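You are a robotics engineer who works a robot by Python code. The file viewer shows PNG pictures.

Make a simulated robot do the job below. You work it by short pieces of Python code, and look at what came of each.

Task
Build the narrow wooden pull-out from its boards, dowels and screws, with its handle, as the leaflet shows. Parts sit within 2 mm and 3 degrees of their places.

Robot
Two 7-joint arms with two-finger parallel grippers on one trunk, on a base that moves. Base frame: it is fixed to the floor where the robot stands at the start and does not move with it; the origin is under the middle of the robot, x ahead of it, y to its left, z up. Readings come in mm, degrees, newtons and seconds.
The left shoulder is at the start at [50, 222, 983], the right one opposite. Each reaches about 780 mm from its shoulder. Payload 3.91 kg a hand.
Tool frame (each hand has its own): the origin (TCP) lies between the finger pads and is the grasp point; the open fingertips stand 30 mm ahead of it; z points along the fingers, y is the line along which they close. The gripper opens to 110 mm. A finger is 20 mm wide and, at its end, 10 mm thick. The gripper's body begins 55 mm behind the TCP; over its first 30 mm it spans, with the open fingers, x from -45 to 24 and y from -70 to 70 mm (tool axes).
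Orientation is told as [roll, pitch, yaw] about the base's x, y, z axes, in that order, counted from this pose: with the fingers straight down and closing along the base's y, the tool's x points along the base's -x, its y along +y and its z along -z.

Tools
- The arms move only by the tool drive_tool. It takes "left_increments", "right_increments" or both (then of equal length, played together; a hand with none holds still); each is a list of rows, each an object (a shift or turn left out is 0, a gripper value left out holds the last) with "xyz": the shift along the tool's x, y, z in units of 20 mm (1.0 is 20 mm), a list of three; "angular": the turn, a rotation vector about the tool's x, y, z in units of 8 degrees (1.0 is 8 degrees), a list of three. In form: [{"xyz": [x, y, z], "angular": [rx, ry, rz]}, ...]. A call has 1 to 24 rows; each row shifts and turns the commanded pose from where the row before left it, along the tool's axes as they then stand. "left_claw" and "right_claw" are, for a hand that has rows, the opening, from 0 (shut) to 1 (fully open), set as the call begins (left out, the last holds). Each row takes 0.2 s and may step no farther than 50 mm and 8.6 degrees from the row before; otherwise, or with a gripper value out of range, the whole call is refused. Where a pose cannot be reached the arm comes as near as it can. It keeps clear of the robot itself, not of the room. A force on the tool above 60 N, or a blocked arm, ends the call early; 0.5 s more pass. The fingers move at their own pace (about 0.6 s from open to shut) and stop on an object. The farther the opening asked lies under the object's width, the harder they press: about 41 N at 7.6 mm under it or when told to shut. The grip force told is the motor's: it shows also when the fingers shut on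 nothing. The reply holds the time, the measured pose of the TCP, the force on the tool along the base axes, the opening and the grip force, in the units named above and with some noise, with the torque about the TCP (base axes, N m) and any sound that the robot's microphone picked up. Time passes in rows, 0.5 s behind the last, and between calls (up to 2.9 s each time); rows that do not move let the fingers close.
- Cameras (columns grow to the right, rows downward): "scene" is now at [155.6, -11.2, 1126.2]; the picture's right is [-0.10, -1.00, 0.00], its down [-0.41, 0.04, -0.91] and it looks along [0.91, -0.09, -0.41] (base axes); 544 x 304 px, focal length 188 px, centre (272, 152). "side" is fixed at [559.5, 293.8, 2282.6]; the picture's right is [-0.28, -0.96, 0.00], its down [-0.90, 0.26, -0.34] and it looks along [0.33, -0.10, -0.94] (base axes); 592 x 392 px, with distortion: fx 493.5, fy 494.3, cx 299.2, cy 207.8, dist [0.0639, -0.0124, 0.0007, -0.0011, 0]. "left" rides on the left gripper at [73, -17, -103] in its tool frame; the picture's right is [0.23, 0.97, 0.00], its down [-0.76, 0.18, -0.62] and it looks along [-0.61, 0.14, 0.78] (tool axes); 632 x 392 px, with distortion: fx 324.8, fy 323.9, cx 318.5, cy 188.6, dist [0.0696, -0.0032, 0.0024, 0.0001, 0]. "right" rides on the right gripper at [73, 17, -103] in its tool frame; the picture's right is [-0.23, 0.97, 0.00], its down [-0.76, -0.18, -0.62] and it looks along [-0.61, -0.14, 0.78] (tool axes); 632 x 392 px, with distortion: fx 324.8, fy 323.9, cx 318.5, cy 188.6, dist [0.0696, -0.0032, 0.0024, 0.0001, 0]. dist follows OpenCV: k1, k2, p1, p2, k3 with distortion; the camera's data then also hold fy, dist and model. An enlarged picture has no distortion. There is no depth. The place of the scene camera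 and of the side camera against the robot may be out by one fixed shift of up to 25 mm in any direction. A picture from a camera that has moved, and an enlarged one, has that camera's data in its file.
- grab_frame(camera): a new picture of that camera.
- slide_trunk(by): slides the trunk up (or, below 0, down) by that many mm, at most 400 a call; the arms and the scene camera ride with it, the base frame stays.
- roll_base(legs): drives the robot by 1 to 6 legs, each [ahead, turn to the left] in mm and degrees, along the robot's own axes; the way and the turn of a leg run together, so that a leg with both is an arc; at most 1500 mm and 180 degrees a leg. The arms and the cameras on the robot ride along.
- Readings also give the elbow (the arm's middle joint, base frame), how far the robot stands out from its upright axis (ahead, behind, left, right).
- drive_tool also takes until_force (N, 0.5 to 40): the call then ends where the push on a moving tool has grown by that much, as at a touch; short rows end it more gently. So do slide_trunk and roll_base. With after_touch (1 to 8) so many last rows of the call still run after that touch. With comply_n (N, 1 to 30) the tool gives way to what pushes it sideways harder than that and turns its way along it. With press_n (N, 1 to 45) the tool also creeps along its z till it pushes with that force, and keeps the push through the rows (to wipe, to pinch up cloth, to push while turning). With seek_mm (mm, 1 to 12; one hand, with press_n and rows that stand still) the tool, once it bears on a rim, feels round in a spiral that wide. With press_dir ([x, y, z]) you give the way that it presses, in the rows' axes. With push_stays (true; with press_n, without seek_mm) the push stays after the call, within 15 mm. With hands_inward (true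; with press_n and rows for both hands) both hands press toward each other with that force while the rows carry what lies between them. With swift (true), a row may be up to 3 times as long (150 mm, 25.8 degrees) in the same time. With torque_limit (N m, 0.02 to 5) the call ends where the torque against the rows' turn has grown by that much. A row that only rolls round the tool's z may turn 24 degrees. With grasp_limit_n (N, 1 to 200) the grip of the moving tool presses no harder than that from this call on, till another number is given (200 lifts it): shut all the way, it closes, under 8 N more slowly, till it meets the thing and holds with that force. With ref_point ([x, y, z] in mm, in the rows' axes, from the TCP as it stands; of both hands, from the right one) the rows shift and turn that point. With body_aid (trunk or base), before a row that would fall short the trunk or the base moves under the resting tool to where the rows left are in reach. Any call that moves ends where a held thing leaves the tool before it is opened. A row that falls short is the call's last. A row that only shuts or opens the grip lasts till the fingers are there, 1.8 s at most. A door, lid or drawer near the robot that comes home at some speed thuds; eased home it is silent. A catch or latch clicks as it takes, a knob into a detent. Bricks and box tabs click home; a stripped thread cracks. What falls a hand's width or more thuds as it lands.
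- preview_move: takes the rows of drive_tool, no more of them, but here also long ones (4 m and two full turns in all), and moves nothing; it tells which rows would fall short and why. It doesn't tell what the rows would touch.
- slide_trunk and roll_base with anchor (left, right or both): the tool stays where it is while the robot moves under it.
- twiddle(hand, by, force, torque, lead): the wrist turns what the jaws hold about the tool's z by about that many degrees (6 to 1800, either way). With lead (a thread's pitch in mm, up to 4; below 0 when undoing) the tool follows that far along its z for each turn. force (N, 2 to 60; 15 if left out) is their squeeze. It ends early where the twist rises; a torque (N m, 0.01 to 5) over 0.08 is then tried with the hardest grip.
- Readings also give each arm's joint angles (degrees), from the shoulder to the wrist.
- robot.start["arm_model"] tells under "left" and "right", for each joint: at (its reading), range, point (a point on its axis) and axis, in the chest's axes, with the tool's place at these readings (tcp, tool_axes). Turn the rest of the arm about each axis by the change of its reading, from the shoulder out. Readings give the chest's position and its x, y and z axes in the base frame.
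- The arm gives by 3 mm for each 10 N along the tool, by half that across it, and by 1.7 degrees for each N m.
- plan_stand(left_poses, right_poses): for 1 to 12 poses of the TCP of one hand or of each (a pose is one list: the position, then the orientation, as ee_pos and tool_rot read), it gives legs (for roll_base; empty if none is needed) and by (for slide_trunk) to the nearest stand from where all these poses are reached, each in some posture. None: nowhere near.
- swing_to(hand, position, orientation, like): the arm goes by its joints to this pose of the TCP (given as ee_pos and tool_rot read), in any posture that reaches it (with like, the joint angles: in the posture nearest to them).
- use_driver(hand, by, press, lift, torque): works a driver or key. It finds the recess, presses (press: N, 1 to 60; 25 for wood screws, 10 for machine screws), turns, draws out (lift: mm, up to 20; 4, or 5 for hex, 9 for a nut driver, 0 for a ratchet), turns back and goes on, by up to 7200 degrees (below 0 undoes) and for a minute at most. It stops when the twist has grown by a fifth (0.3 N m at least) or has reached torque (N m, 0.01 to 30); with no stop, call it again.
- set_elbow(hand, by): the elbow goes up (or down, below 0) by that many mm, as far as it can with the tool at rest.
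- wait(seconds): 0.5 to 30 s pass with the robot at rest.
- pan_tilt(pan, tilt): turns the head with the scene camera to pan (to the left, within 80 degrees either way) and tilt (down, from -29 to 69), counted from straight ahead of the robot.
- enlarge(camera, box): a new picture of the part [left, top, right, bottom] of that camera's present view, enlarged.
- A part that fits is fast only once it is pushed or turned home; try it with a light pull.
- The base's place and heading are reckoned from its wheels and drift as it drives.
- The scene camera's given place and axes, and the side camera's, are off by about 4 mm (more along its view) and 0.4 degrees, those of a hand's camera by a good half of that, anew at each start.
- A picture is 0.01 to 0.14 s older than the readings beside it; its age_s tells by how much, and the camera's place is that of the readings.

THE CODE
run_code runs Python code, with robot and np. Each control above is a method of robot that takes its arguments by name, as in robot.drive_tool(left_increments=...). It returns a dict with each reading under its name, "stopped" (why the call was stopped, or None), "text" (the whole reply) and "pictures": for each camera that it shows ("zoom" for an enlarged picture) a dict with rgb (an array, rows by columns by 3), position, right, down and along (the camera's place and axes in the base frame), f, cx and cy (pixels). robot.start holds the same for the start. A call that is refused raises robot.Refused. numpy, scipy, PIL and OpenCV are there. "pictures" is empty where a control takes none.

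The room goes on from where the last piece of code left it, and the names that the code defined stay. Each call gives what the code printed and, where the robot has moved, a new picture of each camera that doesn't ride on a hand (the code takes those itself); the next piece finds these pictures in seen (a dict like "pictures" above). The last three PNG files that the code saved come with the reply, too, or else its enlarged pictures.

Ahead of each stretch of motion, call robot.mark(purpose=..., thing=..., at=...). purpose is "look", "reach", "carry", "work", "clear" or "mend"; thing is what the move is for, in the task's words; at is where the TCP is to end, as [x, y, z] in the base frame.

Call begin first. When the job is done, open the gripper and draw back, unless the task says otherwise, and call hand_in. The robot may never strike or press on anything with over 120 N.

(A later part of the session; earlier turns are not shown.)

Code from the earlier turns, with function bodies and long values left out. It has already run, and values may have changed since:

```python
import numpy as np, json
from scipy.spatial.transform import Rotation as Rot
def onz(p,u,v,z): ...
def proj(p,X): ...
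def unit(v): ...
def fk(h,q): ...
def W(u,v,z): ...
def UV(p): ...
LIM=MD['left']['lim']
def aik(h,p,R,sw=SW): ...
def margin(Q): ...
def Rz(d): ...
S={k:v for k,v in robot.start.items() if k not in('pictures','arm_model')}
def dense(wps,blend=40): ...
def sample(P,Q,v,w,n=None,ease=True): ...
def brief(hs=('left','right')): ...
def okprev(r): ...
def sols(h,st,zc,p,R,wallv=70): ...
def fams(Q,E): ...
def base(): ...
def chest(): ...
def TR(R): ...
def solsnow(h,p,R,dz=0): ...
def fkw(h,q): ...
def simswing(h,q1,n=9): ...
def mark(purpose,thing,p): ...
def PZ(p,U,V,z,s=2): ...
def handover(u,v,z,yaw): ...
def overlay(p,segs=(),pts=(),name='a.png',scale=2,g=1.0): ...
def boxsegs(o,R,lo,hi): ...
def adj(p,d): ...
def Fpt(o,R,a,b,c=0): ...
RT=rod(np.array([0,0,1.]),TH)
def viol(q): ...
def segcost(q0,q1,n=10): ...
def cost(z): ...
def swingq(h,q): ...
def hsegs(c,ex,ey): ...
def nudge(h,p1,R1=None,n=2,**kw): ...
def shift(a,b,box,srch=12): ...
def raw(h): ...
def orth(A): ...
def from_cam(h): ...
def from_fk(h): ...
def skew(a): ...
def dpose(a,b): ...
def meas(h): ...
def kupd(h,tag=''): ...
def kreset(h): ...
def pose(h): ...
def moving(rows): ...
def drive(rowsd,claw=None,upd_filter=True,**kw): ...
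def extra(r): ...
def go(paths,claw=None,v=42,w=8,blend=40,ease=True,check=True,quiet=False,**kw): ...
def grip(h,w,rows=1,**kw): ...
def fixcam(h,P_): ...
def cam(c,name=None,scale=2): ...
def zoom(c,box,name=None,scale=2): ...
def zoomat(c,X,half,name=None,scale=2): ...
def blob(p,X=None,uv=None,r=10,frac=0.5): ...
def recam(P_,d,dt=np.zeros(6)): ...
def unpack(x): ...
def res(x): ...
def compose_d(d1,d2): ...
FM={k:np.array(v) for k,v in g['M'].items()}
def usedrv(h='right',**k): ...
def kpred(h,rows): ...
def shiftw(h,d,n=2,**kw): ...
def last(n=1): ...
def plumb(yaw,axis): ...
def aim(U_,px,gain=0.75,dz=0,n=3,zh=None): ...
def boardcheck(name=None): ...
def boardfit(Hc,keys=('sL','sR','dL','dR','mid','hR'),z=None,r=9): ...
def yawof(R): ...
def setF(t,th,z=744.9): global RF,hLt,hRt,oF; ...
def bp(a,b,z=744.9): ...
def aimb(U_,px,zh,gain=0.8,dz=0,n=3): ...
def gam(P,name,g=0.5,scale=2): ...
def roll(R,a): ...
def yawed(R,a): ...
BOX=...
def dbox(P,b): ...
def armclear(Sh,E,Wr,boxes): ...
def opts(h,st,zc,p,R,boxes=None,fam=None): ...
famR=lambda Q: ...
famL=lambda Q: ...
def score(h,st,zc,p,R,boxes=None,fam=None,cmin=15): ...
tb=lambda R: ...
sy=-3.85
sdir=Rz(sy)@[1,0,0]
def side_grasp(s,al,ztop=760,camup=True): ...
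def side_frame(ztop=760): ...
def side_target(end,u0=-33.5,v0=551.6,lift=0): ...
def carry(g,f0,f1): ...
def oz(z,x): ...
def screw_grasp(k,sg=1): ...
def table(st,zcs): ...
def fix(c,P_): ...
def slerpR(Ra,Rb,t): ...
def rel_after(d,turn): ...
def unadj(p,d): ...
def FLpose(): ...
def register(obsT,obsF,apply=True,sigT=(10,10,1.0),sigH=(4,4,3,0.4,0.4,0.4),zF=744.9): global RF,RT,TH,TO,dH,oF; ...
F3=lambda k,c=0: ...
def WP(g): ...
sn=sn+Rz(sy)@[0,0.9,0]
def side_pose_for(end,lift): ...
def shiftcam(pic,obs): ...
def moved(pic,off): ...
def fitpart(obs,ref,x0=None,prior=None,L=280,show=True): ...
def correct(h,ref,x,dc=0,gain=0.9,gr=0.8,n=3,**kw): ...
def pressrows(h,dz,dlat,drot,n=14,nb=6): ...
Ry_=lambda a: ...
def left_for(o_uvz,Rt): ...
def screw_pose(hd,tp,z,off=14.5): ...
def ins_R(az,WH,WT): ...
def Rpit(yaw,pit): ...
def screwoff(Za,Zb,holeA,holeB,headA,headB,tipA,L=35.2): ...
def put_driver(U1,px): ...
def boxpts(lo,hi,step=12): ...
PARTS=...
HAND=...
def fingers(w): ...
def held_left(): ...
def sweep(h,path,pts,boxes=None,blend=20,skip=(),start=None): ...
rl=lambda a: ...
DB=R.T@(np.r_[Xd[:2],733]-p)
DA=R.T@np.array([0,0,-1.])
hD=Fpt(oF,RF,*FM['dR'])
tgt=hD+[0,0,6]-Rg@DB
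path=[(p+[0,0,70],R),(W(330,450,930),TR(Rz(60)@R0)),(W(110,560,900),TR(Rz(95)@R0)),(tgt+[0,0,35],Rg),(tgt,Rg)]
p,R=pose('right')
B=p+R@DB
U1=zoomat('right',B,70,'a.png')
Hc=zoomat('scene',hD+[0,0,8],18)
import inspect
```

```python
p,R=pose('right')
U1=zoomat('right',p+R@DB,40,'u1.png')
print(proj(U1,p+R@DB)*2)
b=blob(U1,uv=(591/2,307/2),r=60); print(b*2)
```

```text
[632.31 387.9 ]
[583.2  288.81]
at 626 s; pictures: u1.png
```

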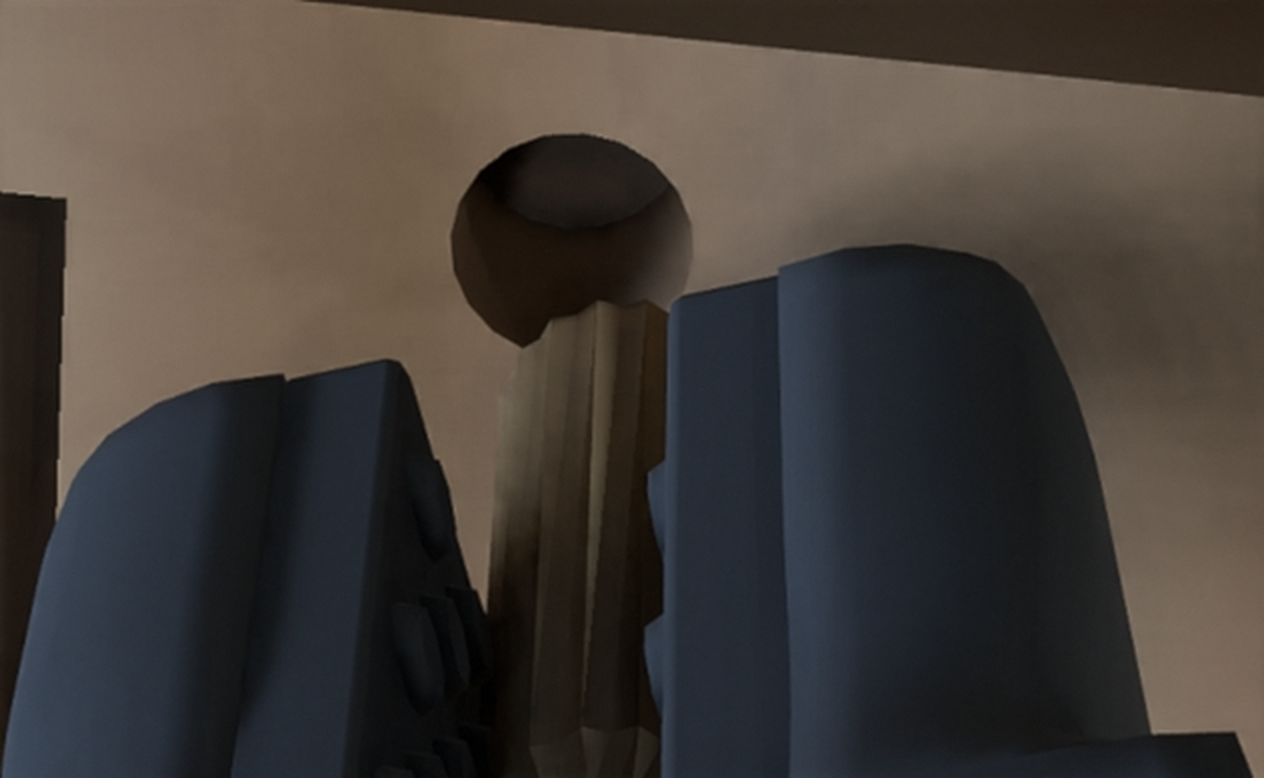

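```python
p,R=pose('right'); T=p+R@DB
Xh=onz(U1,571/2,244/2,744.9); print('hole',UV(Xh),'model',UV(hD),'dowel',UV(T),'off',RT.T@(Xh-T)); print('target px',proj(U1,[T[0],T[1],744.9])*2, DA, RT.T@(R@DA))
for a in range(0,360,45):
    X=T+4*np.array([np.cos(np.radians(a)),np.sin(np.radians(a)),0]); print(a,(proj(U1,X)*2).round(), end=' ')
print(U1['f'], np.linalg.norm(Xh-U1['position']))
```

```text
hole [ 23.44 599.63 744.9 ] model [ 23.29 600.46 744.9 ] dowel [ 21.14 601.45 751.  ] off [ 2.3  -1.82 -6.1 ]
target px [634.92 303.  ] [-0. -0.  1.] [ 0.  0. -1.]
0 [507. 384.] 45 [543. 465.] 90 [630. 501.] 135 [718. 470.] 180 [757. 391.] 225 [724. 309.] 270 [635. 272.] 315 [545. 304.] 2556.2 171.42531330390486
at 626 s; pictures: none, as the robot has not moved
```

```python
p,R=pose('right'); T=p+R@DB; d=Xh-T; d[2]=0
mark('carry','dowel',p+d+[0,0,-16])
shiftw('right',d*0.92+[0,0,-3],3)
p,R=pose('right'); T=p+R@DB
U1=zoomat('right',T,40,'u1.png'); print(UV(T),'target px',proj(U1,[T[0],T[1],744.9])*2,'bottom px',proj(U1,T)*2, 'hole pred',proj(U1,Xh)*2); brief(['right'])
```

```text
[ 23.65 600.42 747.33] target px [633.41 353.5 ] bottom px [632.31 387.9 ] hole pred [642.55 331.94]
right: uvz [ 23.98 599.37 794.04] z_ax [ 0. -0. -1.] x_ax [ 0.34 -0.94  0.  ] F [ 0.33 -0.27  0.6 ] T [-0.01 -0.01  0.03] w 6.1 g 40.9
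    q [87.0, 53.4, -119.0, 128.5, 67.7, -67.3, 39.5] elbow [ 239.66  449.54 1100.7 ]
at 628 s; pictures: scene, side, u1.png
```

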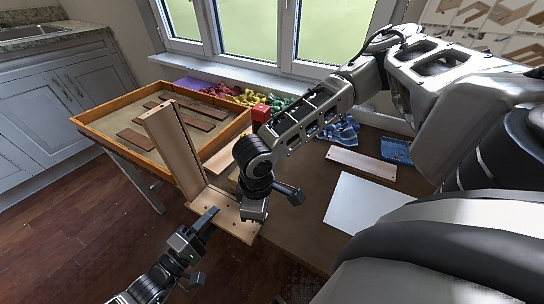

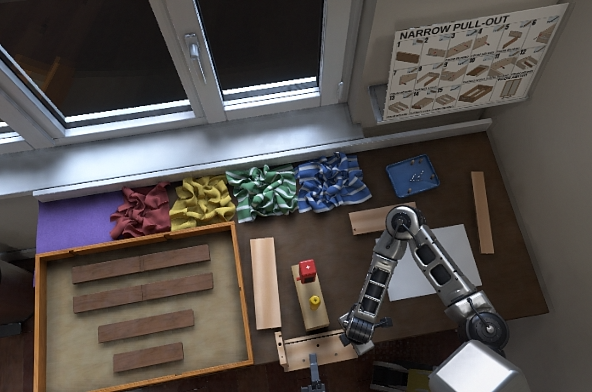

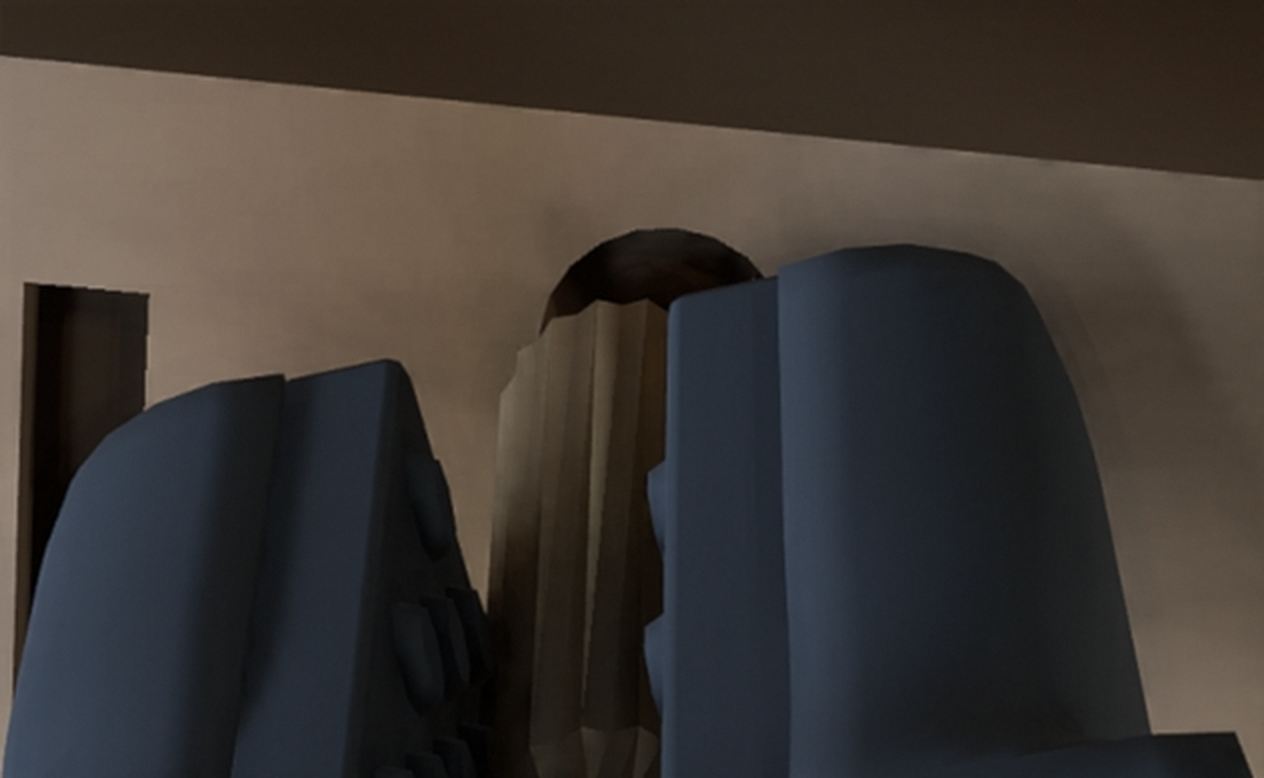

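```python
p,R=pose('right'); T=p+R@DB
Xh=onz(U1,660/2,341/2,744.9); d=Xh-T; d[2]=0; print(RT.T@d)
mark('work','dowel',p+d+[0,0,-12.4])
shiftw('right',d*0.9+[0,0,-2.0],2)
r=drive({'right':[{}]*4},press_n=28,seek_mm=3,press_dir=[float(x) for x in DA]); brief()
p,R=pose('right'); print('bottom z',(p+R@DB)[2])
U1=zoomat('right',p+R@[0,0,36],55,'u1.png')
```

```text
[-0.8  -0.54  0.  ]
  >> the right tool went since the first touch: [0.6, 0.0, -11.5]
STOPPED stopped in row 4 (right hand): it sank and bears again, or is held from two sides; the com
left: uvz [-29.66 724.83 719.85] z_ax [ 1.   -0.07  0.01] x_ax [-0.07 -1.   -0.  ] F [-1.29 -0.12  2.8 ] T [-0.01 -0.04  0.1 ] w 50.4 g 40.6
    q [40.9, 15.1, -98.8, 63.7, -141.6, -36.7, -80.8] elbow [-443.5   709.91  898.  ]
right: uvz [ 24.3  599.37 774.93] z_ax [-0. -0. -1.] x_ax [ 0.35 -0.94  0.  ] F [-0.94 -1.79  0.6 ] T [0.04 0.02 0.06] w 6.1 g 41.1
    q [83.8, 52.7, -119.2, 126.5, 65.0, -65.6, 39.2] elbow [ 238.29  451.43 1092.1 ]
bottom z 728.2202722432685
at 635 s; pictures: scene, side, u1.png
```

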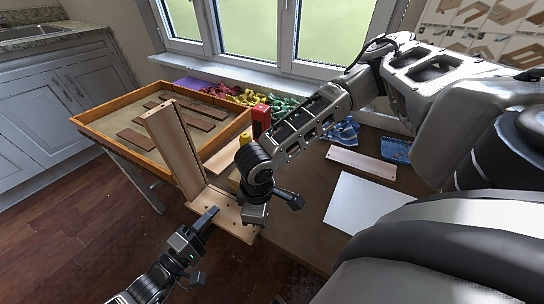

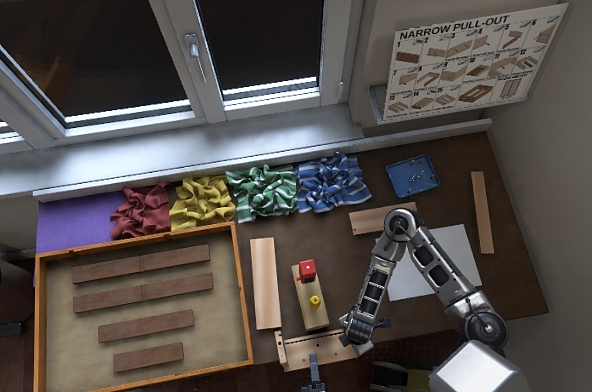

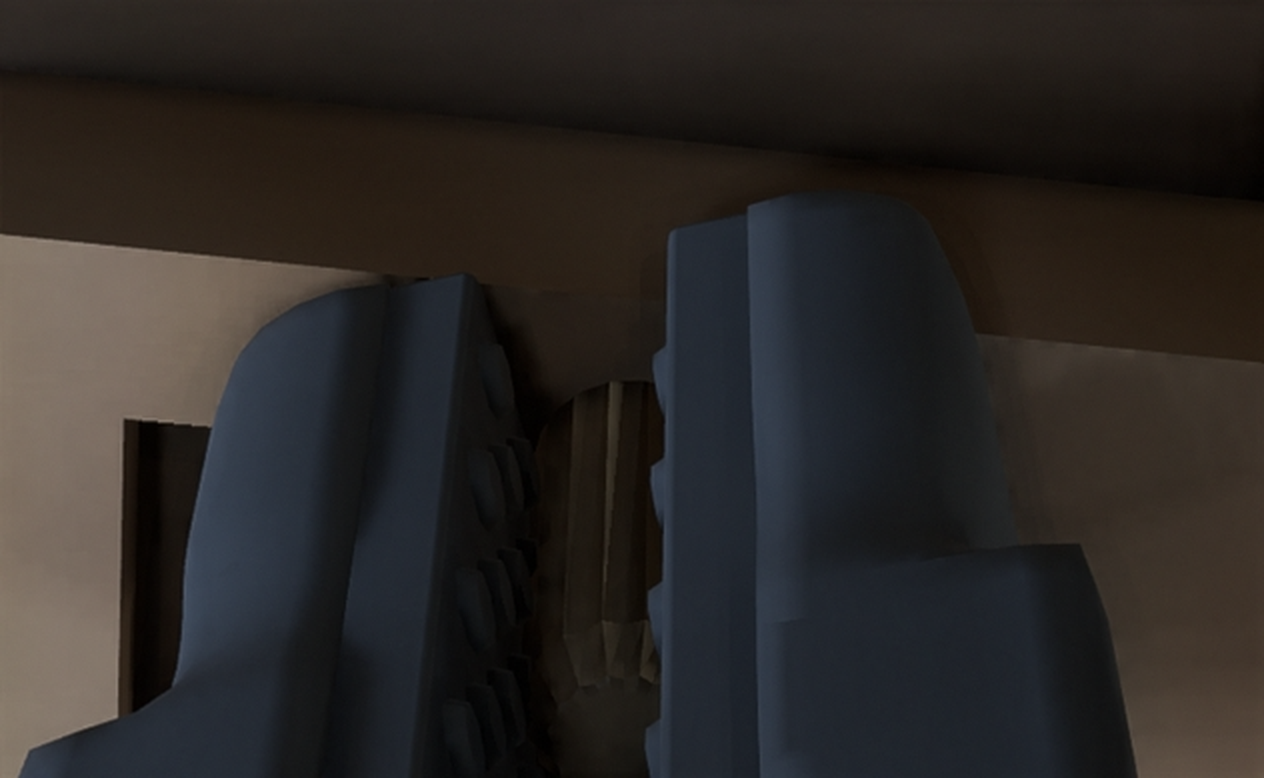

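```python
Xb=onz(U1,618/2,381/2,744.9); print(UV(Xb))
for h in (16,18,19,20,21,22): print(h,(proj(U1,Xb+[0,0,h])*2).round())
p,R=pose('right'); c=Xh.copy()
xa=R[:,0]
for h in (19,20,21): print(h,(proj(U1,Xb-xa*0.9+[0,0,h])*2).round())
Z=zoomat('right',p+R@[0,0,12],55,'u2.png'); gam(Z,'u2.png',0.55)
```

```text
[ 25.12 595.97 744.9 ]
16 [610. 591.]
18 [609. 620.]
19 [609. 635.]
20 [608. 650.]
21 [608. 665.]
22 [607. 680.]
19 [615. 656.]
20 [614. 671.]
21 [614. 686.]
at 637 s; pictures: u2.png
```

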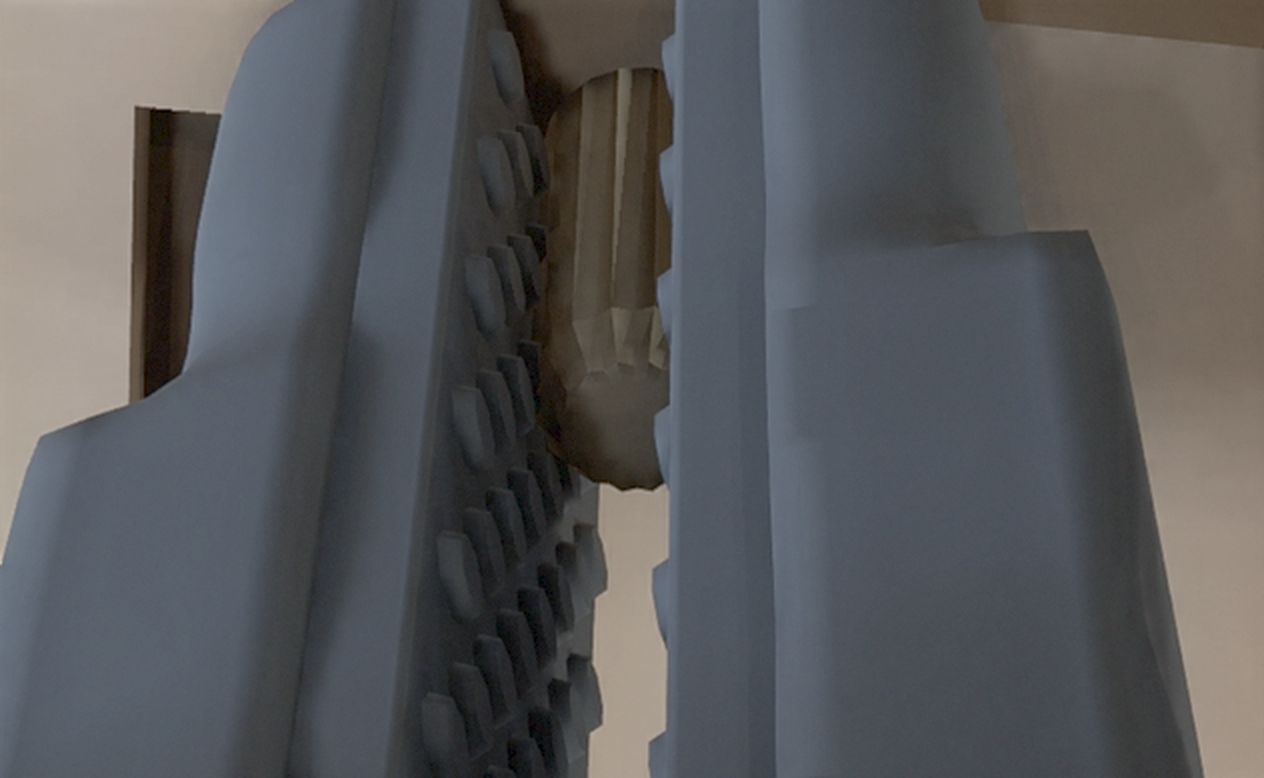

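```python
print(sn,sy,sdir, base())
Zs=zoomat('side',W(230,826,745),75,'s1.png'); Zc=zoomat('scene',W(200,826,745),60,'s2.png')
for nm,Zz in (('side',Zs),('scene',Zc)):
    for s_,w_ in ((0,-37.5),(0,37.5),(280,-37.5),(280,37.5)):
        X=np.array([92.6,836.5,745])+Rz(-3.85)@[s_,w_,0]; print(nm,s_,w_,(proj(Zz,W(*X))*2).round())
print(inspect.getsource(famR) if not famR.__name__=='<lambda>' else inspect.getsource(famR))
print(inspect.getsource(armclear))
```

```text
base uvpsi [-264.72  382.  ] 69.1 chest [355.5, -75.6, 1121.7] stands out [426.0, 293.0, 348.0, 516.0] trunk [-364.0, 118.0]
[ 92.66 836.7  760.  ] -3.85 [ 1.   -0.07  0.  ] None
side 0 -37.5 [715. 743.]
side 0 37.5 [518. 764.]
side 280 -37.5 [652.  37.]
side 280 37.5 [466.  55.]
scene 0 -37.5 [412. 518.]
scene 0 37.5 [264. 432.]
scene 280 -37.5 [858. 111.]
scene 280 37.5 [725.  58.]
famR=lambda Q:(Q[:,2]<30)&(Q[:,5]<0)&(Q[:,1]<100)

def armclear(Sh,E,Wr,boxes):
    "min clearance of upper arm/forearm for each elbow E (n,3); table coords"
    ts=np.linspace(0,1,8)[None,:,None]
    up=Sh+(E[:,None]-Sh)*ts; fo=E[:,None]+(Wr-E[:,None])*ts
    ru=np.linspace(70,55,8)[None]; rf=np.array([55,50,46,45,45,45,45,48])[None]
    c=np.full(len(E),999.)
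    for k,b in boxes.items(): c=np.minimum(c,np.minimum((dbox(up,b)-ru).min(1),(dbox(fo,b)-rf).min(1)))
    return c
at 639 s; pictures: s1.png, s2.png
```

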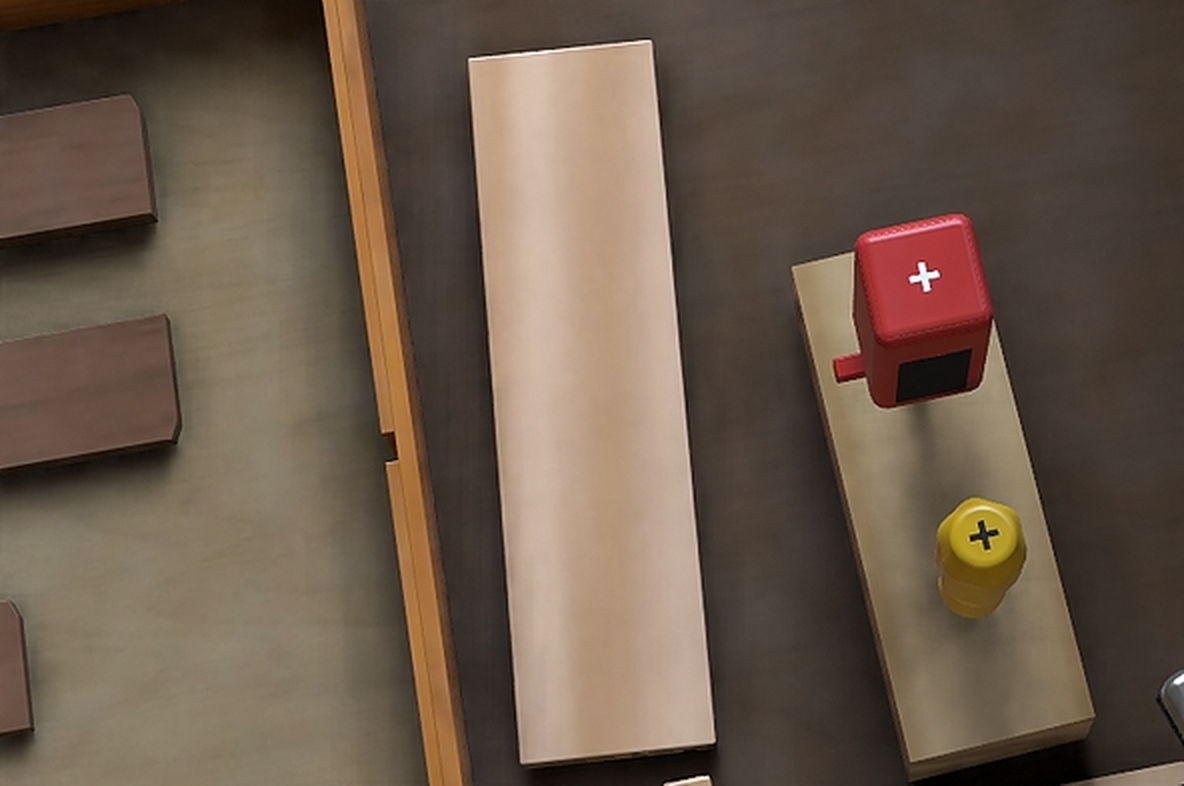

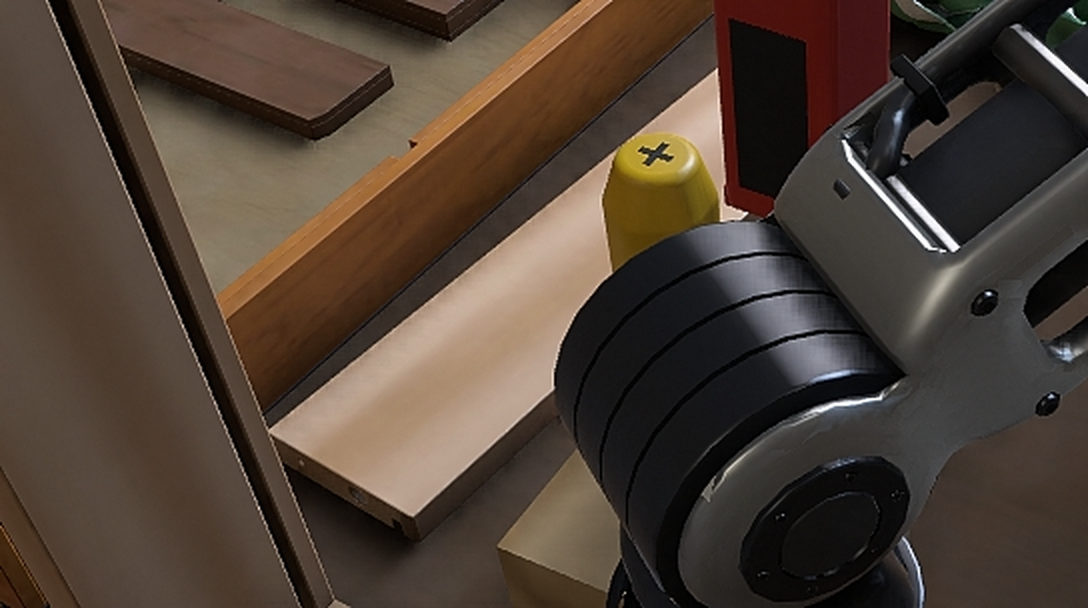

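```python
C=[PZ(Zs,*q,745) for q in ((715,743),(521,764),(652,41),(469,59))]; print(np.round(C,1)); 
print(PZ(Zc,414,517,745))
sn=(C[0]+C[1])/2; dd=(C[2]+C[3])/2-sn; sy=np.degrees(np.arctan2(dd[1],dd[0])); sdir=unit(dd); print(sn,sy,np.linalg.norm(dd))
st=(-264.7,382,69.1)
BX=dict(BOX); BX.pop('side2'); BX['sideL']=([-25,795,745],[53,814,1025])
for zc in (1122,1160):
  for s_,al in ((60,0),(70,0),(80,0),(80,8),(90,8),(100,12),(110,15),(70,-8),(60,-10)):
    g=side_grasp(s_,al,745,True); f0=side_frame(745)
    f1=side_target('R',-35.5,702.45,0); g1=carry(g,f0,f1); f2=side_target('R',-35.5,702.45,30); g2=carry(g,f0,f2)
    a=score('right',st,zc,*g,BX,famR); b=score('right',st,zc,*g1,BX,famR); c=score('right',st,zc,*g2,BX,famR)
    print(zc,s_,al,'pick',round(a[0]),None if a[1] is None else a[1].round(),a[2],'seat',round(b[0]),None if b[1] is None else b[1].round(),b[2],'above',round(c[0]),c[2])
```

```text
[[ 89.9 799.3 745. ]
 [ 94.8 872.9 745. ]
 [367.7 780.4 745. ]
 [372.8 854.2 745. ]]
[ 90.89 798.88 745.  ]
[ 92.35 836.07 745.  ] -3.867005209834915 278.53752969881583
1122 60 0 pick 2 [  92.   15. -145.   51.  134.  -52.  -88.] 0 seat 23 [ -41.   46.  -26.  121. -122.  -35.  -39.] 30 above 16 30
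1122 70 0 pick -99 None 0 seat 21 [ -44.   44.  -22.  123. -125.  -31.  -38.] 30 above 14 31
1122 80 0 pick -99 None 0 seat 19 [ -47.   41.  -17.  125. -129.  -28.  -35.] 30 above 12 31
1122 80 8 pick 13 [  89.   19. -134.   52.  111.  -57.  -77.] 3 seat 26 [ -39.   46.  -28.  118. -130.  -43.  -32.] 29 above 19 29
1122 90 8 pick 2 [  92.   15. -145.   51.  124.  -53.  -82.] 0 seat 23 [ -43.   44.  -23.  121. -134.  -39.  -30.] 29 above 16 29
1122 100 12 pick 5 [  91.   16. -142.   51.  114.  -55.  -77.] 1 seat 24 [ -41.   44.  -25.  120. -136.  -44.  -29.] 29 above 18 28
1122 110 15 pick 5 [  91.   16. -142.   51.  111.  -56.  -75.] 1 seat 25 [ -40.   45.  -27.  119. -136.  -47.  -29.] 27 above 18 28
1122 70 -8 pick -99 None 0 seat 14 [-51.  -7.  12. 130.  97. -34.  82.] 33 above 8 31
1122 60 -10 pick -99 None 0 seat 15 [-50.  -6.  11. 129.  94. -34.  85.] 33 above 8 31
1160 60 0 pick 10 [  83.   16. -137.   43.  125.  -54.  -89.] 2 seat 32 [ -31.   49.  -39.  112. -120.  -44.  -39.] 30 above 25 30
1160 70 0 pick -99 None 0 seat 30 [ -35.   47.  -33.  114. -122.  -40.  -38.] 30 above 23 30
1160 80 0 pick -99 None 0 seat 27 [ -37.   48.  -32.  117. -121.  -39.  -39.] 31 above 20 30
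1160 80 8 pick 22 [  80.   18. -125.   45.  103.  -58.  -79.] 5 seat 35 [ -29.   48.  -40.  109. -127.  -51.  -33.] 29 above 27 28
1160 90 8 pick 10 [  83.   15. -137.   43.  116.  -54.  -83.] 2 seat 32 [ -34.   47.  -35.  112. -130.  -48.  -32.] 29 above 25 29
1160 100 12 pick 14 [  82.   16. -133.   43.  106.  -56.  -79.] 3 seat 34 [ -29.   49.  -42.  110. -128.  -55.  -33.] 28 above 26 29
1160 110 15 pick 14 [  82.   16. -133.   43.  103.  -57.  -77.] 3 seat 34 [ -27.   50.  -44.  110. -128.  -58.  -33.] 27 above 27 28
1160 70 -8 pick -99 None 0 seat 22 [ -43.   44.  -23.  122. -115.  -26.  -46.] 31 above 16 32
1160 60 -10 pick -99 None 0 seat 23 [ -42.   44.  -24.  121. -111.  -25.  -49.] 33 above 16 33
at 639 s; pictures: none, as the robot has not moved
```

```python
pl,Rl=pose('left')
for zc in (1122,1160,1200,1235):
    a=score('left',st,zc,UV(pl),RT.T@Rl,{'table':BOX['table']},famL); print(zc,'left',round(a[0]),None if a[1] is None else a[1].round(),a[2])
    for s_,al in ((80,8),(100,12),(110,15),(120,20)):
        g=side_grasp(s_,al,745,True); Q,E,c=opts('right',st,zc,*g,BX,famR)
        print('  ',s_,al,[(int(q[2]),int(e[2]),int(cc)) for q,e,cc in zip(Q[::3],E[::3],c[::3]) if cc>-25])
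print(S['right_elbow'] if 'right_elbow' in S else [k for k in S])
```

```text
1122 left 36 [  47.   14. -110.   63. -128.  -42.  -86.] 25
   80 8 [(26, 943, -6), (15, 934, -15), (4, 930, -24), (-28, 944, -22), (-40, 957, -16), (-52, 974, -9), (-64, 993, -2), (-77, 1014, -2), (-91, 1035, -1), (-104, 1057, 2), (-117, 1078, 7), (-129, 1097, 13), (-141, 1113, 20)]
   100 12 [(26, 944, -9), (15, 935, -19), (-28, 945, -22), (-39, 958, -17), (-52, 974, -10), (-64, 993, -5), (-77, 1013, -6), (-90, 1034, -4), (-104, 1056, -1), (-117, 1076, 3), (-129, 1094, 9), (-141, 1110, 16)]
   110 15 [(26, 943, -10), (15, 935, -19), (-28, 945, -24), (-40, 957, -18), (-52, 973, -12), (-64, 992, -5), (-77, 1012, -6), (-90, 1033, -4), (-104, 1054, -1), (-116, 1075, 3), (-129, 1093, 9), (-141, 1108, 15)]
   120 20 [(26, 940, -7), (15, 932, -16), (-40, 954, -22), (-52, 970, -16), (-65, 989, -8), (-78, 1010, 0), (-91, 1031, 0), (-104, 1052, 2), (-117, 1072, 7), (-129, 1091, 12), (-141, 1106, 18)]
1160 left 28 [  42.    8. -110.   48. -134.  -48.  -80.] 26
   80 8 [(27, 978, 1), (15, 971, -5), (4, 967, -10), (-6, 968, -11), (-17, 972, -10), (-29, 979, -7), (-40, 990, -2), (-52, 1003, 3), (-65, 1019, 4), (-78, 1036, 4), (-90, 1054, 5), (-103, 1072, 8), (-116, 1089, 13), (-128, 1104, 18), (-140, 1117, 23)]
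   100 12 [(27, 980, -1), (16, 973, -7), (4, 969, -11), (-6, 970, -12), (-17, 973, -10), (-28, 981, -7), (-40, 991, -3), (-52, 1004, 2), (-65, 1019, 0), (-77, 1036, 0), (-90, 1053, 2), (-103, 1070, 5), (-116, 1086, 9), (-128, 1101, 14), (-140, 1114, 19)]
   110 15 [(27, 979, -1), (16, 972, -8), (4, 969, -12), (-6, 969, -13), (-17, 973, -12), (-29, 980, -9), (-40, 991, -4), (-52, 1003, 0), (-65, 1018, 1), (-77, 1035, 0), (-90, 1052, 2), (-103, 1069, 5), (-116, 1085, 9), (-128, 1100, 14), (-140, 1112, 19)]
   120 20 [(26, 977, -1), (15, 970, -8), (4, 967, -13), (-6, 967, -16), (-18, 971, -16), (-29, 978, -12), (-41, 988, -8), (-53, 1001, -3), (-65, 1016, 3), (-78, 1032, 6), (-91, 1049, 6), (-103, 1066, 9), (-116, 1082, 12), (-128, 1097, 17), (-140, 1110, 22)]
1200 left 0 [ 21. -14.  -1.  20. 100. -66. -52.] 0
   80 8 [(28, 1023, 15), (16, 1018, 12), (4, 1016, 9), (-6, 1016, 9), (-18, 1019, 10), (-29, 1024, 12), (-41, 1031, 15), (-53, 1040, 15), (-66, 1050, 14), (-78, 1061, 14), (-90, 1073, 15), (-103, 1085, 17), (-115, 1096, 20), (-127, 1106, 23), (-139, 1115, 27)]
   100 12 [(28, 1026, 14), (16, 1022, 11), (5, 1020, 9), (-6, 1020, 9), (-18, 1022, 10), (-29, 1027, 12), (-41, 1033, 13), (-53, 1041, 11), (-65, 1051, 11), (-78, 1061, 11), (-90, 1072, 12), (-103, 1083, 14), (-115, 1093, 17), (-127, 1103, 20), (-139, 1111, 23)]
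   110 15 [(28, 1026, 13), (16, 1022, 10), (5, 1020, 8), (-6, 1020, 8), (-18, 1023, 9), (-29, 1027, 11), (-41, 1033, 13), (-53, 1041, 12), (-66, 1050, 11), (-78, 1061, 12), (-90, 1071, 13), (-103, 1082, 14), (-115, 1092, 17), (-127, 1101, 20), (-139, 1108, 23)]
   120 20 [(27, 1024, 12), (16, 1020, 8), (4, 1018, 6), (-7, 1018, 5), (-18, 1020, 5), (-30, 1025, 7), (-42, 1031, 10), (-54, 1039, 13), (-66, 1048, 17), (-78, 1058, 17), (-91, 1069, 17), (-103, 1079, 19), (-115, 1089, 21), (-127, 1098, 23), (-139, 1106, 27)]
1235 left -99 None 0
   80 8 []
   100 12 []
   110 15 []
   120 20 []
[864.2, -55.2, 1092.1]
at 639 s; pictures: none, as the robot has not moved
```

```python
print([PZ(Zs,*q,955).round(0).tolist() for q in ((857,232),(968,214),(993,318),(880,340))])
BOX['red']=([184,680,800],[228,724,955]); BOX['redbar']=([198,720,800],[218,744,900])
BX=dict(BOX); BX.pop('side2'); BX['sideL']=([-25,795,745],[53,814,1025])
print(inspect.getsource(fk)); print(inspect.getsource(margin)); print([k for k in S])
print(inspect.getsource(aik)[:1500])
```

```text
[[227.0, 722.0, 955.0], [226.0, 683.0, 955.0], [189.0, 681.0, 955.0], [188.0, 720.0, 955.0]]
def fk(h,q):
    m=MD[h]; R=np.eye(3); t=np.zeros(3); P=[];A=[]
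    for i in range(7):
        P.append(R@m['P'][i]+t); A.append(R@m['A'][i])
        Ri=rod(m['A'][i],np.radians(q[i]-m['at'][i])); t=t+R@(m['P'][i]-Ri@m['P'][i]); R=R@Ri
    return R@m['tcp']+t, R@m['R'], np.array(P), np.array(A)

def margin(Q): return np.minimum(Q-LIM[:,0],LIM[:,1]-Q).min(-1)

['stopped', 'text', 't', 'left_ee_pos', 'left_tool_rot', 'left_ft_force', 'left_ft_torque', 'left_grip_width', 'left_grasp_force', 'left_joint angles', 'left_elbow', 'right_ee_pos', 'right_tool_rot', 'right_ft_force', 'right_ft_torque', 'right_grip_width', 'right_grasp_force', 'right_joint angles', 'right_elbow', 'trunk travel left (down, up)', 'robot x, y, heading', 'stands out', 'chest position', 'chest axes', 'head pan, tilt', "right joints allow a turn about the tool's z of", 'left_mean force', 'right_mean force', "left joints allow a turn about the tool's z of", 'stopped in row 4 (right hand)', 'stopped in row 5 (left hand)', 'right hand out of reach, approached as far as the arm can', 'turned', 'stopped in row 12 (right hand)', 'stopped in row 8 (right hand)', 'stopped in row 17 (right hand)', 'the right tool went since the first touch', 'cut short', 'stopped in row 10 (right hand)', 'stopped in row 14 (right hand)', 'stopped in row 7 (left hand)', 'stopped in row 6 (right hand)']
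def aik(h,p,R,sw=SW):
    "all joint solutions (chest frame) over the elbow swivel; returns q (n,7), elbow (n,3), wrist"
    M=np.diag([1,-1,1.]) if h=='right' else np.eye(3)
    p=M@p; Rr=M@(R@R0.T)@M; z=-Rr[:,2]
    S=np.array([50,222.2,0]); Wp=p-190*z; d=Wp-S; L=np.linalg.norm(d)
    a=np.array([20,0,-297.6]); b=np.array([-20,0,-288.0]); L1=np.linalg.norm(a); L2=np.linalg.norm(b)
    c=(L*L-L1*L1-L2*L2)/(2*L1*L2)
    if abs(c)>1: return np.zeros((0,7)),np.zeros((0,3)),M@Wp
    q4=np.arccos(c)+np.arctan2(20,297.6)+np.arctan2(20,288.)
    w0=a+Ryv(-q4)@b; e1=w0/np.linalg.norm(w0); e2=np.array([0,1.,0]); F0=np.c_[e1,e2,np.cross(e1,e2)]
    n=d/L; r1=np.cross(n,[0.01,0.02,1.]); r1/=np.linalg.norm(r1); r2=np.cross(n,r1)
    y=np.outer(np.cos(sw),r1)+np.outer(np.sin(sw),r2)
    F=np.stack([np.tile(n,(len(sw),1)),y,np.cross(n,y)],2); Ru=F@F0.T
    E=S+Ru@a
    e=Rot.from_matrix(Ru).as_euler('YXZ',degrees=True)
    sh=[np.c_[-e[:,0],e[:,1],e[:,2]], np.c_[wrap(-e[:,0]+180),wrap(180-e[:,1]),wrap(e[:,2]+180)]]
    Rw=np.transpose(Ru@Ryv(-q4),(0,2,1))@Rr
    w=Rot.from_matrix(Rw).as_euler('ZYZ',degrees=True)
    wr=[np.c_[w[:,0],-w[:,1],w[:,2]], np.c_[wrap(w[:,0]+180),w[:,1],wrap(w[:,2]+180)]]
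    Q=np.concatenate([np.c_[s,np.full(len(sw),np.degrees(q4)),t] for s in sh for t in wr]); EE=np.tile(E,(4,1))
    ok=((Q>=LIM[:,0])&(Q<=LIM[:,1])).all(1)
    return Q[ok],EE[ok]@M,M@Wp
at 639 s; pictures: none, as the robot has not moved
```

```python
def simq(h,path,start=None,q0=None,blend=40,boxes=None,dz=0,show=8,kl=0.02):
    o,C=chest(); o=o+[0,0,dz]; L=[start or pose(h)]+list(path); poses=sample(*dense(L,blend),8,2,ease=False)[0]
    q=np.array(S[h+'_joint angles'] if q0 is None else q0,float); out=[]
    mid=LIM.mean(1); half=(LIM[:,1]-LIM[:,0])/2
    lim=LIM if h=='left' else LIM
    for p_,R_ in poses:
        for it in range(4):
            x,R,P,A=fk(h,q); e=np.r_[(C.T@(p_-o)-x)/300,Rot.from_matrix(C.T@R_@R.T).as_rotvec()]
            J=np.r_[np.cross(A,x-P).T/300,A.T]; Jp=J.T@np.linalg.inv(J@J.T+1e-4*np.eye(6))
            g=-kl*((q-mid)/half)**3 if it==0 else np.zeros(7)
            q=q+np.degrees(Jp@e+(np.eye(7)-Jp@J)@g)
        Pw=np.array([UV(C@y+o) for y in P]); E=Pw[3]; Wr=UV(p_-190*R_[:,2])
        c=armclear(Pw[1],E[None],Wr,boxes or BOX)[0]
        out.append((q.copy(),E,c,margin(q),UV(p_)))
    for i in np.linspace(0,len(out)-1,show).round().astype(int):
        q_,E,c,m,pp=out[i]; print(' ',pp.round(),q_.round(),'E',E.round(),'clear',round(c),'margin',round(m))
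    print('min clear',round(min(x[2] for x in out)),'min margin',round(min(x[3] for x in out))); return out
print(LIM.T)
s_,al=100,12
G=side_grasp(s_,al,745,True); f0=side_frame(745); Gw=WP(G); print(G[0])
p,R=pose('right')
path1=[(p+[0,0,60],R),(W(70,640,1000),slerpR(R,Gw[1],0.4)),(W(G[0][0]-10,G[0][1]-5,1010),Gw[1]),(Gw[0]+[0,0,90],Gw[1]),Gw]
o1=simq('right',path1,boxes=BX)
sweep('right',path1,np.r_[HAND['right'] if isinstance(HAND,dict) else HAND,fingers(85)],BX,blend=40)
g1=carry(G,f0,side_target('R',-35.5,702.45,40))
Q,E,c=opts('right',st,1122,*g1,BX,None)
for q,e,cc in list(zip(Q,E,c))[::3]: print(q.round(),e.round(),round(cc),round(margin(q)))
```

```text
[[ -66.  -23. -147.    2. -164. -115. -172.]
 [ 170.  147.  147.  144.  164.  115.  172.]]
[185.9  829.74 762.42]
  [ 24. 599. 783.] [  85.   53. -119.  127.   66.  -67.   39.] E [ 240.  450. 1094.] clear 75 margin 17
  [ 36. 609. 876.] [  96.   58. -110.  132.   82.  -78.   27.] E [ 247.  430. 1133.] clear 124 margin 12
  [ 60. 631. 965.] [ 106.   58. -101.  126.   97.  -91.    6.] E [ 245.  426. 1165.] clear 156 margin 18
  [ 103.  698. 1003.] [107.  51. -98. 108.  97. -98. -24.] E [ 232.  460. 1178.] clear 143 margin 17
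  [ 150.  780. 1008.] [104.  40. -98.  83.  92. -98. -55.] E [ 206.  511. 1179.] clear 133 margin 17
  [180. 827. 952.] [  97.   33. -100.   67.   86.  -91.  -73.] E [ 186.  544. 1150.] clear 95 margin 24
  [185. 829. 857.] [  87.   31. -101.   63.   81.  -81.  -73.] E [ 181.  552. 1103.] clear 48 margin 34
  [186. 830. 762.] [  76.   26. -101.   53.   77.  -72.  -75.] E [ 159.  563. 1051.] clear 4 margin 43
min clear 4 min margin 12
{'table': (np.float64(1.0), 0.99), 'block': (np.float64(29.0), 0.08), 'yellow': (np.float64(15.0), 0.27), 'red': (np.float64(35.7), 0.59), 'big': (np.float64(4.0), 0.98), 'redbar': (np.float64(25.3), 0.88), 'sideL': (np.float64(46.5), 0.5)}
[-49. -13.  15. 129. 122. -47.  62.] [-169.  179.  915.] 61 10
[-51.  -2.   9. 129. 134. -38.  52.] [-125.  149.  919.] 61 15
[-52.   8.   4. 129. 151. -31.  37.] [-76. 129. 925.] 61 13
[ -51.   33.  -10.  129. -153.  -31.  -14.] [ 45. 123. 947.] 61 11
[ -47.   43.  -18.  129. -135.  -37.  -30.] [ 94. 139. 958.] 61 15
[ -41.   53.  -28.  129. -122.  -46.  -40.] [139. 165. 971.] 61 15
[ -30.   62.  -43.  129. -113.  -56.  -47.] [178. 200. 983.] 61 15
[  -9.   68.  -67.  129. -106.  -66.  -51.] [208. 242. 994.] 61 15
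[  20.   69. -100.  129. -101.  -77.  -54.] [ 229.  290. 1005.] 61 15
[  45.   65. -129.  129.  -95.  -88.  -55.] [ 239.  341. 1014.] 61 15
[ -49.  -13.   15.  129.  -58.   47. -118.] [-169.  179.  915.] 61 10
[ -51.   -2.    9.  129.  -46.   38. -128.] [-125.  149.  919.] 61 15
[ -52.    8.    4.  129.  -29.   31. -143.] [-76. 129. 925.] 61 14
[ -52.   19.   -2.  129.   -5.   28. -165.] [-25. 119. 933.] 61 7
[-49.  40. -15. 129.  40.  35. 155.] [ 78. 132. 954.] 61 15
[-44.  50. -24. 129.  54.  43. 143.] [125. 155. 966.] 61 15
[-34.  59. -37. 129.  64.  52. 135.] [166. 187. 979.] 61 15
[-17.  66. -58. 129.  72.  63. 130.] [199. 227. 990.] 61 15
[ 10.  70. -89. 129.  78.  73. 127.] [ 223.  273. 1001.] 61 15
[  38.   67. -121.  129.   83.   84.  125.] [ 236.  324. 1011.] 61 15
[  56.   60. -142.  129.   88.   95.  124.] [ 239.  377. 1019.] 61 5
[ 156.  116.  130.  129. -111.  -59.  -48.] [189. 213. 987.] 61 14
[150. 118. 137. 129.  67.  56. 133.] [178. 200. 983.] 61 10
at 639 s; pictures: none, as the robot has not moved
```

```python
Zg=zoomat('side',W(186,860,750),25,'s1.png')
for X in ((186,867,745),(186,893,783),(186,893,730)): print(X,(proj(Zg,W(*X))*2).round())
HP=np.r_[HAND['right'] if isinstance(HAND,dict) else HAND,fingers(83)]
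for s_,al in ((90,16),(100,18),(110,22),(80,12),(120,26)):
    G=side_grasp(s_,al,745,True); Gw=WP(G); print(s_,al,G[0])
    path1=[(p+[0,0,60],R),(W(50,625,1000),slerpR(R,Gw[1],0.4)),(W(G[0][0]+5,G[0][1]-5,1010),Gw[1]),(Gw[0]+[0,0,90],Gw[1]),Gw]
    o1=simq('right',path1,boxes=BX,show=2); sweep('right',path1,HP,BX,blend=40)
```

```text
(186, 867, 745) [541. 409.]
(186, 893, 783) [311. 395.]
(186, 893, 730) [352. 462.]
90 16 [173.9  830.56 762.59]
  [ 24. 599. 783.] [  85.   53. -119.  128.   66.  -67.   39.] E [ 240.  450. 1094.] clear 75 margin 16
  [174. 831. 763.] [  77.   25. -103.   55.   74.  -73.  -69.] E [ 154.  568. 1053.] clear 16 margin 42
min clear 16 min margin 11
{'table': (np.float64(1.0), 0.99), 'block': (np.float64(30.1), 0.04), 'yellow': (np.float64(32.7), 0.23), 'red': (np.float64(35.5), 0.6), 'big': (np.float64(4.1), 0.98), 'redbar': (np.float64(30.1), 0.78), 'sideL': (np.float64(24.8), 0.91)}
100 18 [182.87 829.95 762.62]
  [ 24. 599. 783.] [  85.   53. -119.  128.   66.  -67.   39.] E [ 240.  450. 1094.] clear 75 margin 16
  [183. 830. 763.] [  77.   25. -103.   55.   73.  -73.  -69.] E [ 154.  568. 1053.] clear 14 margin 42
min clear 14 min margin 11
{'table': (np.float64(1.0), 0.99), 'block': (np.float64(30.1), 0.04), 'yellow': (np.float64(32.7), 0.23), 'red': (np.float64(31.5), 0.59), 'big': (np.float64(4.7), 0.98), 'redbar': (np.float64(26.5), 0.78), 'sideL': (np.float64(27.6), 0.99)}
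110 22 [190.89 829.41 762.56]
  [ 24. 599. 783.] [  85.   53. -119.  127.   66.  -67.   39.] E [ 240.  450. 1094.] clear 75 margin 17
  [191. 829. 763.] [  77.   24. -105.   54.   70.  -74.  -67.] E [ 151.  571. 1053.] clear 15 margin 41
min clear 15 min margin 11
{'table': (np.float64(1.0), 0.99), 'block': (np.float64(30.1), 0.04), 'yellow': (np.float64(32.7), 0.23), 'red': (np.float64(29.1), 0.59), 'big': (np.float64(5.2), 0.99), 'redbar': (np.float64(25.5), 0.79), 'sideL': (np.float64(23.4), 0.91)}
80 12 [165.95 831.09 762.42]
  [ 24. 599. 783.] [  85.   53. -119.  128.   66.  -67.   39.] E [ 240.  450. 1094.] clear 75 margin 16
  [166. 831. 762.] [  76.   25. -101.   55.   77.  -72.  -72.] E [ 156.  566. 1052.] clear 13 margin 43
min clear 13 min margin 11
{'table': (np.float64(1.0), 0.99), 'block': (np.float64(30.1), 0.04), 'yellow': (np.float64(32.8), 0.23), 'red': (np.float64(40.0), 0.6), 'big': (np.float64(3.7), 0.99), 'redbar': (np.float64(35.2), 0.77), 'sideL': (np.float64(29.7), 0.9)}
120 26 [198.96 828.86 762.35]
  [ 24. 599. 783.] [  85.   53. -119.  128.   66.  -67.   39.] E [ 240.  450. 1094.] clear 75 margin 16
  [199. 829. 762.] [  77.   23. -107.   54.   67.  -74.  -66.] E [ 148.  574. 1053.] clear 15 margin 40
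min clear 15 min margin 11
{'table': (np.float64(1.0), 0.99), 'block': (np.float64(29.6), 0.99), 'yellow': (np.float64(32.7), 0.23), 'red': (np.float64(27.9), 0.58), 'big': (np.float64(5.3), 0.99), 'redbar': (np.float64(24.9), 0.79), 'sideL': (np.float64(19.9), 0.91)}
at 642 s; pictures: s1.png
```

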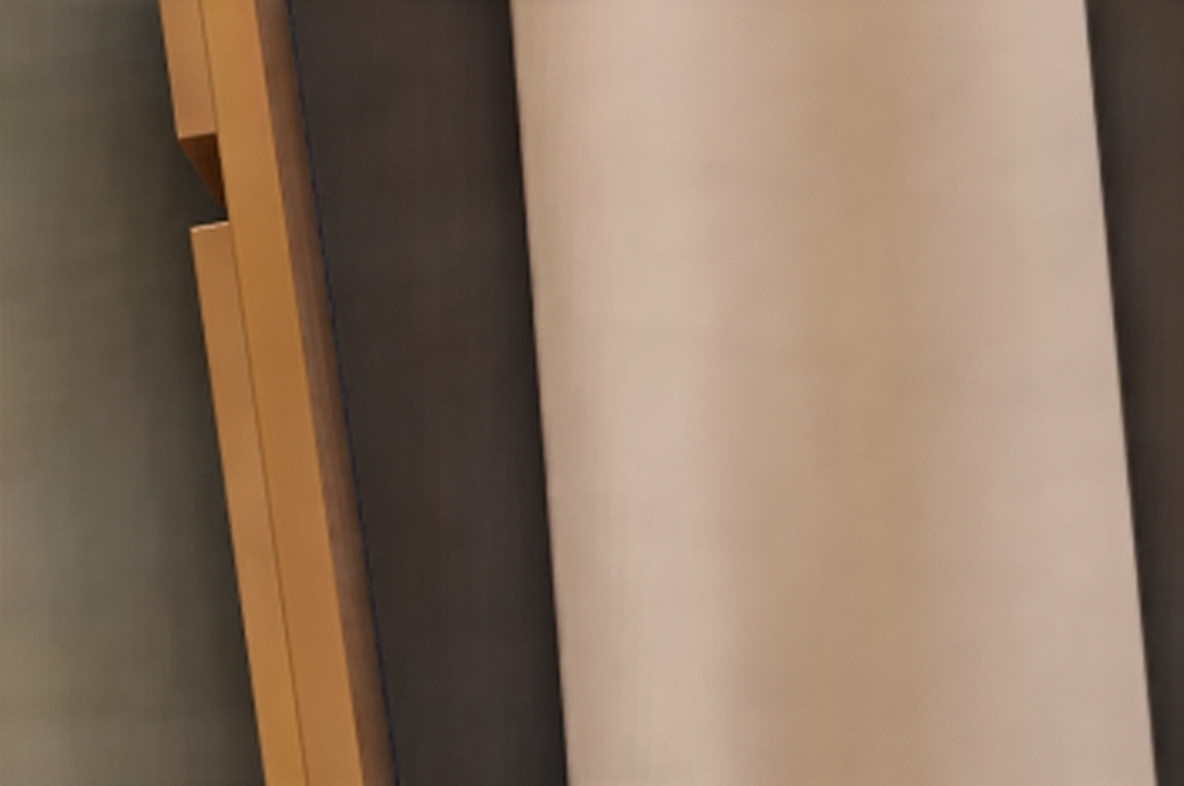

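```python
s_,al=92,16
G=side_grasp(s_,al,745,True); Gw=WP(G); f0=side_frame(745)
SO=G[1].T@(f0[0]-G[0]); SR=G[1].T@f0[1]; print(SO,SR)
SIDEP=boxpts([0,-37.5,-7.5],[280,37.5,7.5])@SR.T+SO
path1=[(p+[0,0,60],R),(W(50,625,1000),slerpR(R,Gw[1],0.4)),(W(G[0][0]+5,G[0][1]-5,1010),Gw[1]),(Gw[0]+[0,0,90],Gw[1]),Gw]
o1=simq('right',path1,boxes=BX,show=2)
T40=side_pose_for('R',45); T150=side_pose_for('R',150)
path2=[(Gw[0]+[0,0,120],Gw[1]),(W(180,815,1030),slerpR(Gw[1],T40[1],0.15)),(W(90,670,1075),slerpR(Gw[1],T40[1],0.7)),T150,T40]
o2=simq('right',path2,start=Gw,q0=o1[-1][0],boxes=BX,show=12)
BX2=dict(BX); BX2.pop('table'); BX2['front']=([-36,592,730],[52,813,745])
sweep('right',path2,np.r_[HP,SIDEP],BX2,blend=40,start=Gw)
print(UV(T40[0]),RT.T@T40[1])
```

```text
[-87.4   -0.     1.04] [[ 0.96 -0.    0.28]
 [-0.   -1.   -0.  ]
 [ 0.28  0.   -0.96]]
  [ 24. 599. 783.] [  85.   53. -119.  127.   66.  -67.   39.] E [ 240.  450. 1094.] clear 75 margin 17
  [176. 830. 763.] [  77.   25. -103.   55.   74.  -73.  -70.] E [ 155.  568. 1053.] clear 14 margin 42
min clear 14 min margin 11
  [176. 830. 771.] [  77.   25. -102.   56.   74.  -74.  -70.] E [ 157.  567. 1057.] clear 18 margin 41
  [176. 830. 842.] [ 84.  29. -99.  64.  75. -82. -69.] E [ 174.  557. 1091.] clear 25 margin 33
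  [177. 827. 914.] [ 91.  33. -97.  73.  75. -88. -68.] E [ 189.  543. 1123.] clear 47 margin 27
  [179. 821. 977.] [ 97.  38. -96.  82.  72. -92. -69.] E [ 202.  524. 1151.] clear 89 margin 23
  [ 170.  799. 1035.] [103.  45. -95.  99.  66. -93. -68.] E [ 220.  489. 1172.] clear 129 margin 22
  [ 146.  761. 1047.] [105.  54. -97. 121.  51. -91. -64.] E [ 239.  446. 1168.] clear 152 margin 23
  [ 122.  722. 1059.] [104.  62. -99. 139.  34. -90. -64.] E [ 250.  406. 1156.] clear 194 margin 5
  [  98.  684. 1070.] [ 100.   72. -103.  153.   11.  -86.  -67.] E [ 257.  360. 1137.] clear 215 margin -9
  [  67.  641. 1045.] [  83.   81. -117.  160.  -34.  -79.  -67.] E [ 254.  311. 1105.] clear 220 margin -16
  [  36.  602. 1006.] [  65.   82. -128.  154.  -78.  -76.  -61.] E [ 249.  293. 1086.] clear 195 margin -10
  [ 15. 575. 945.] [  52.   74. -130.  140.  -99.  -83.  -57.] E [ 246.  318. 1051.] clear 115 margin 4
  [ 15. 575. 874.] [  42.   64. -126.  124. -100.  -90.  -53.] E [ 233.  344. 1005.] clear 43 margin 20
min clear 18 min margin -16
{'block': (np.float64(31.2), 0.0), 'yellow': (np.float64(42.9), 0.5), 'red': (np.float64(41.2), 0.24), 'big': (np.float64(4.3), 0.0), 'redbar': (np.float64(27.9), 0.18), 'sideL': (np.float64(17.4), 0.44), 'front': (np.float64(37.8), 0.0)}
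[ 14.95 575.26 873.63] [[ 0.    1.   -0.01]
 [-0.28  0.01  0.96]
 [ 0.96 -0.    0.28]]
at 642 s; pictures: none, as the robot has not moved
```

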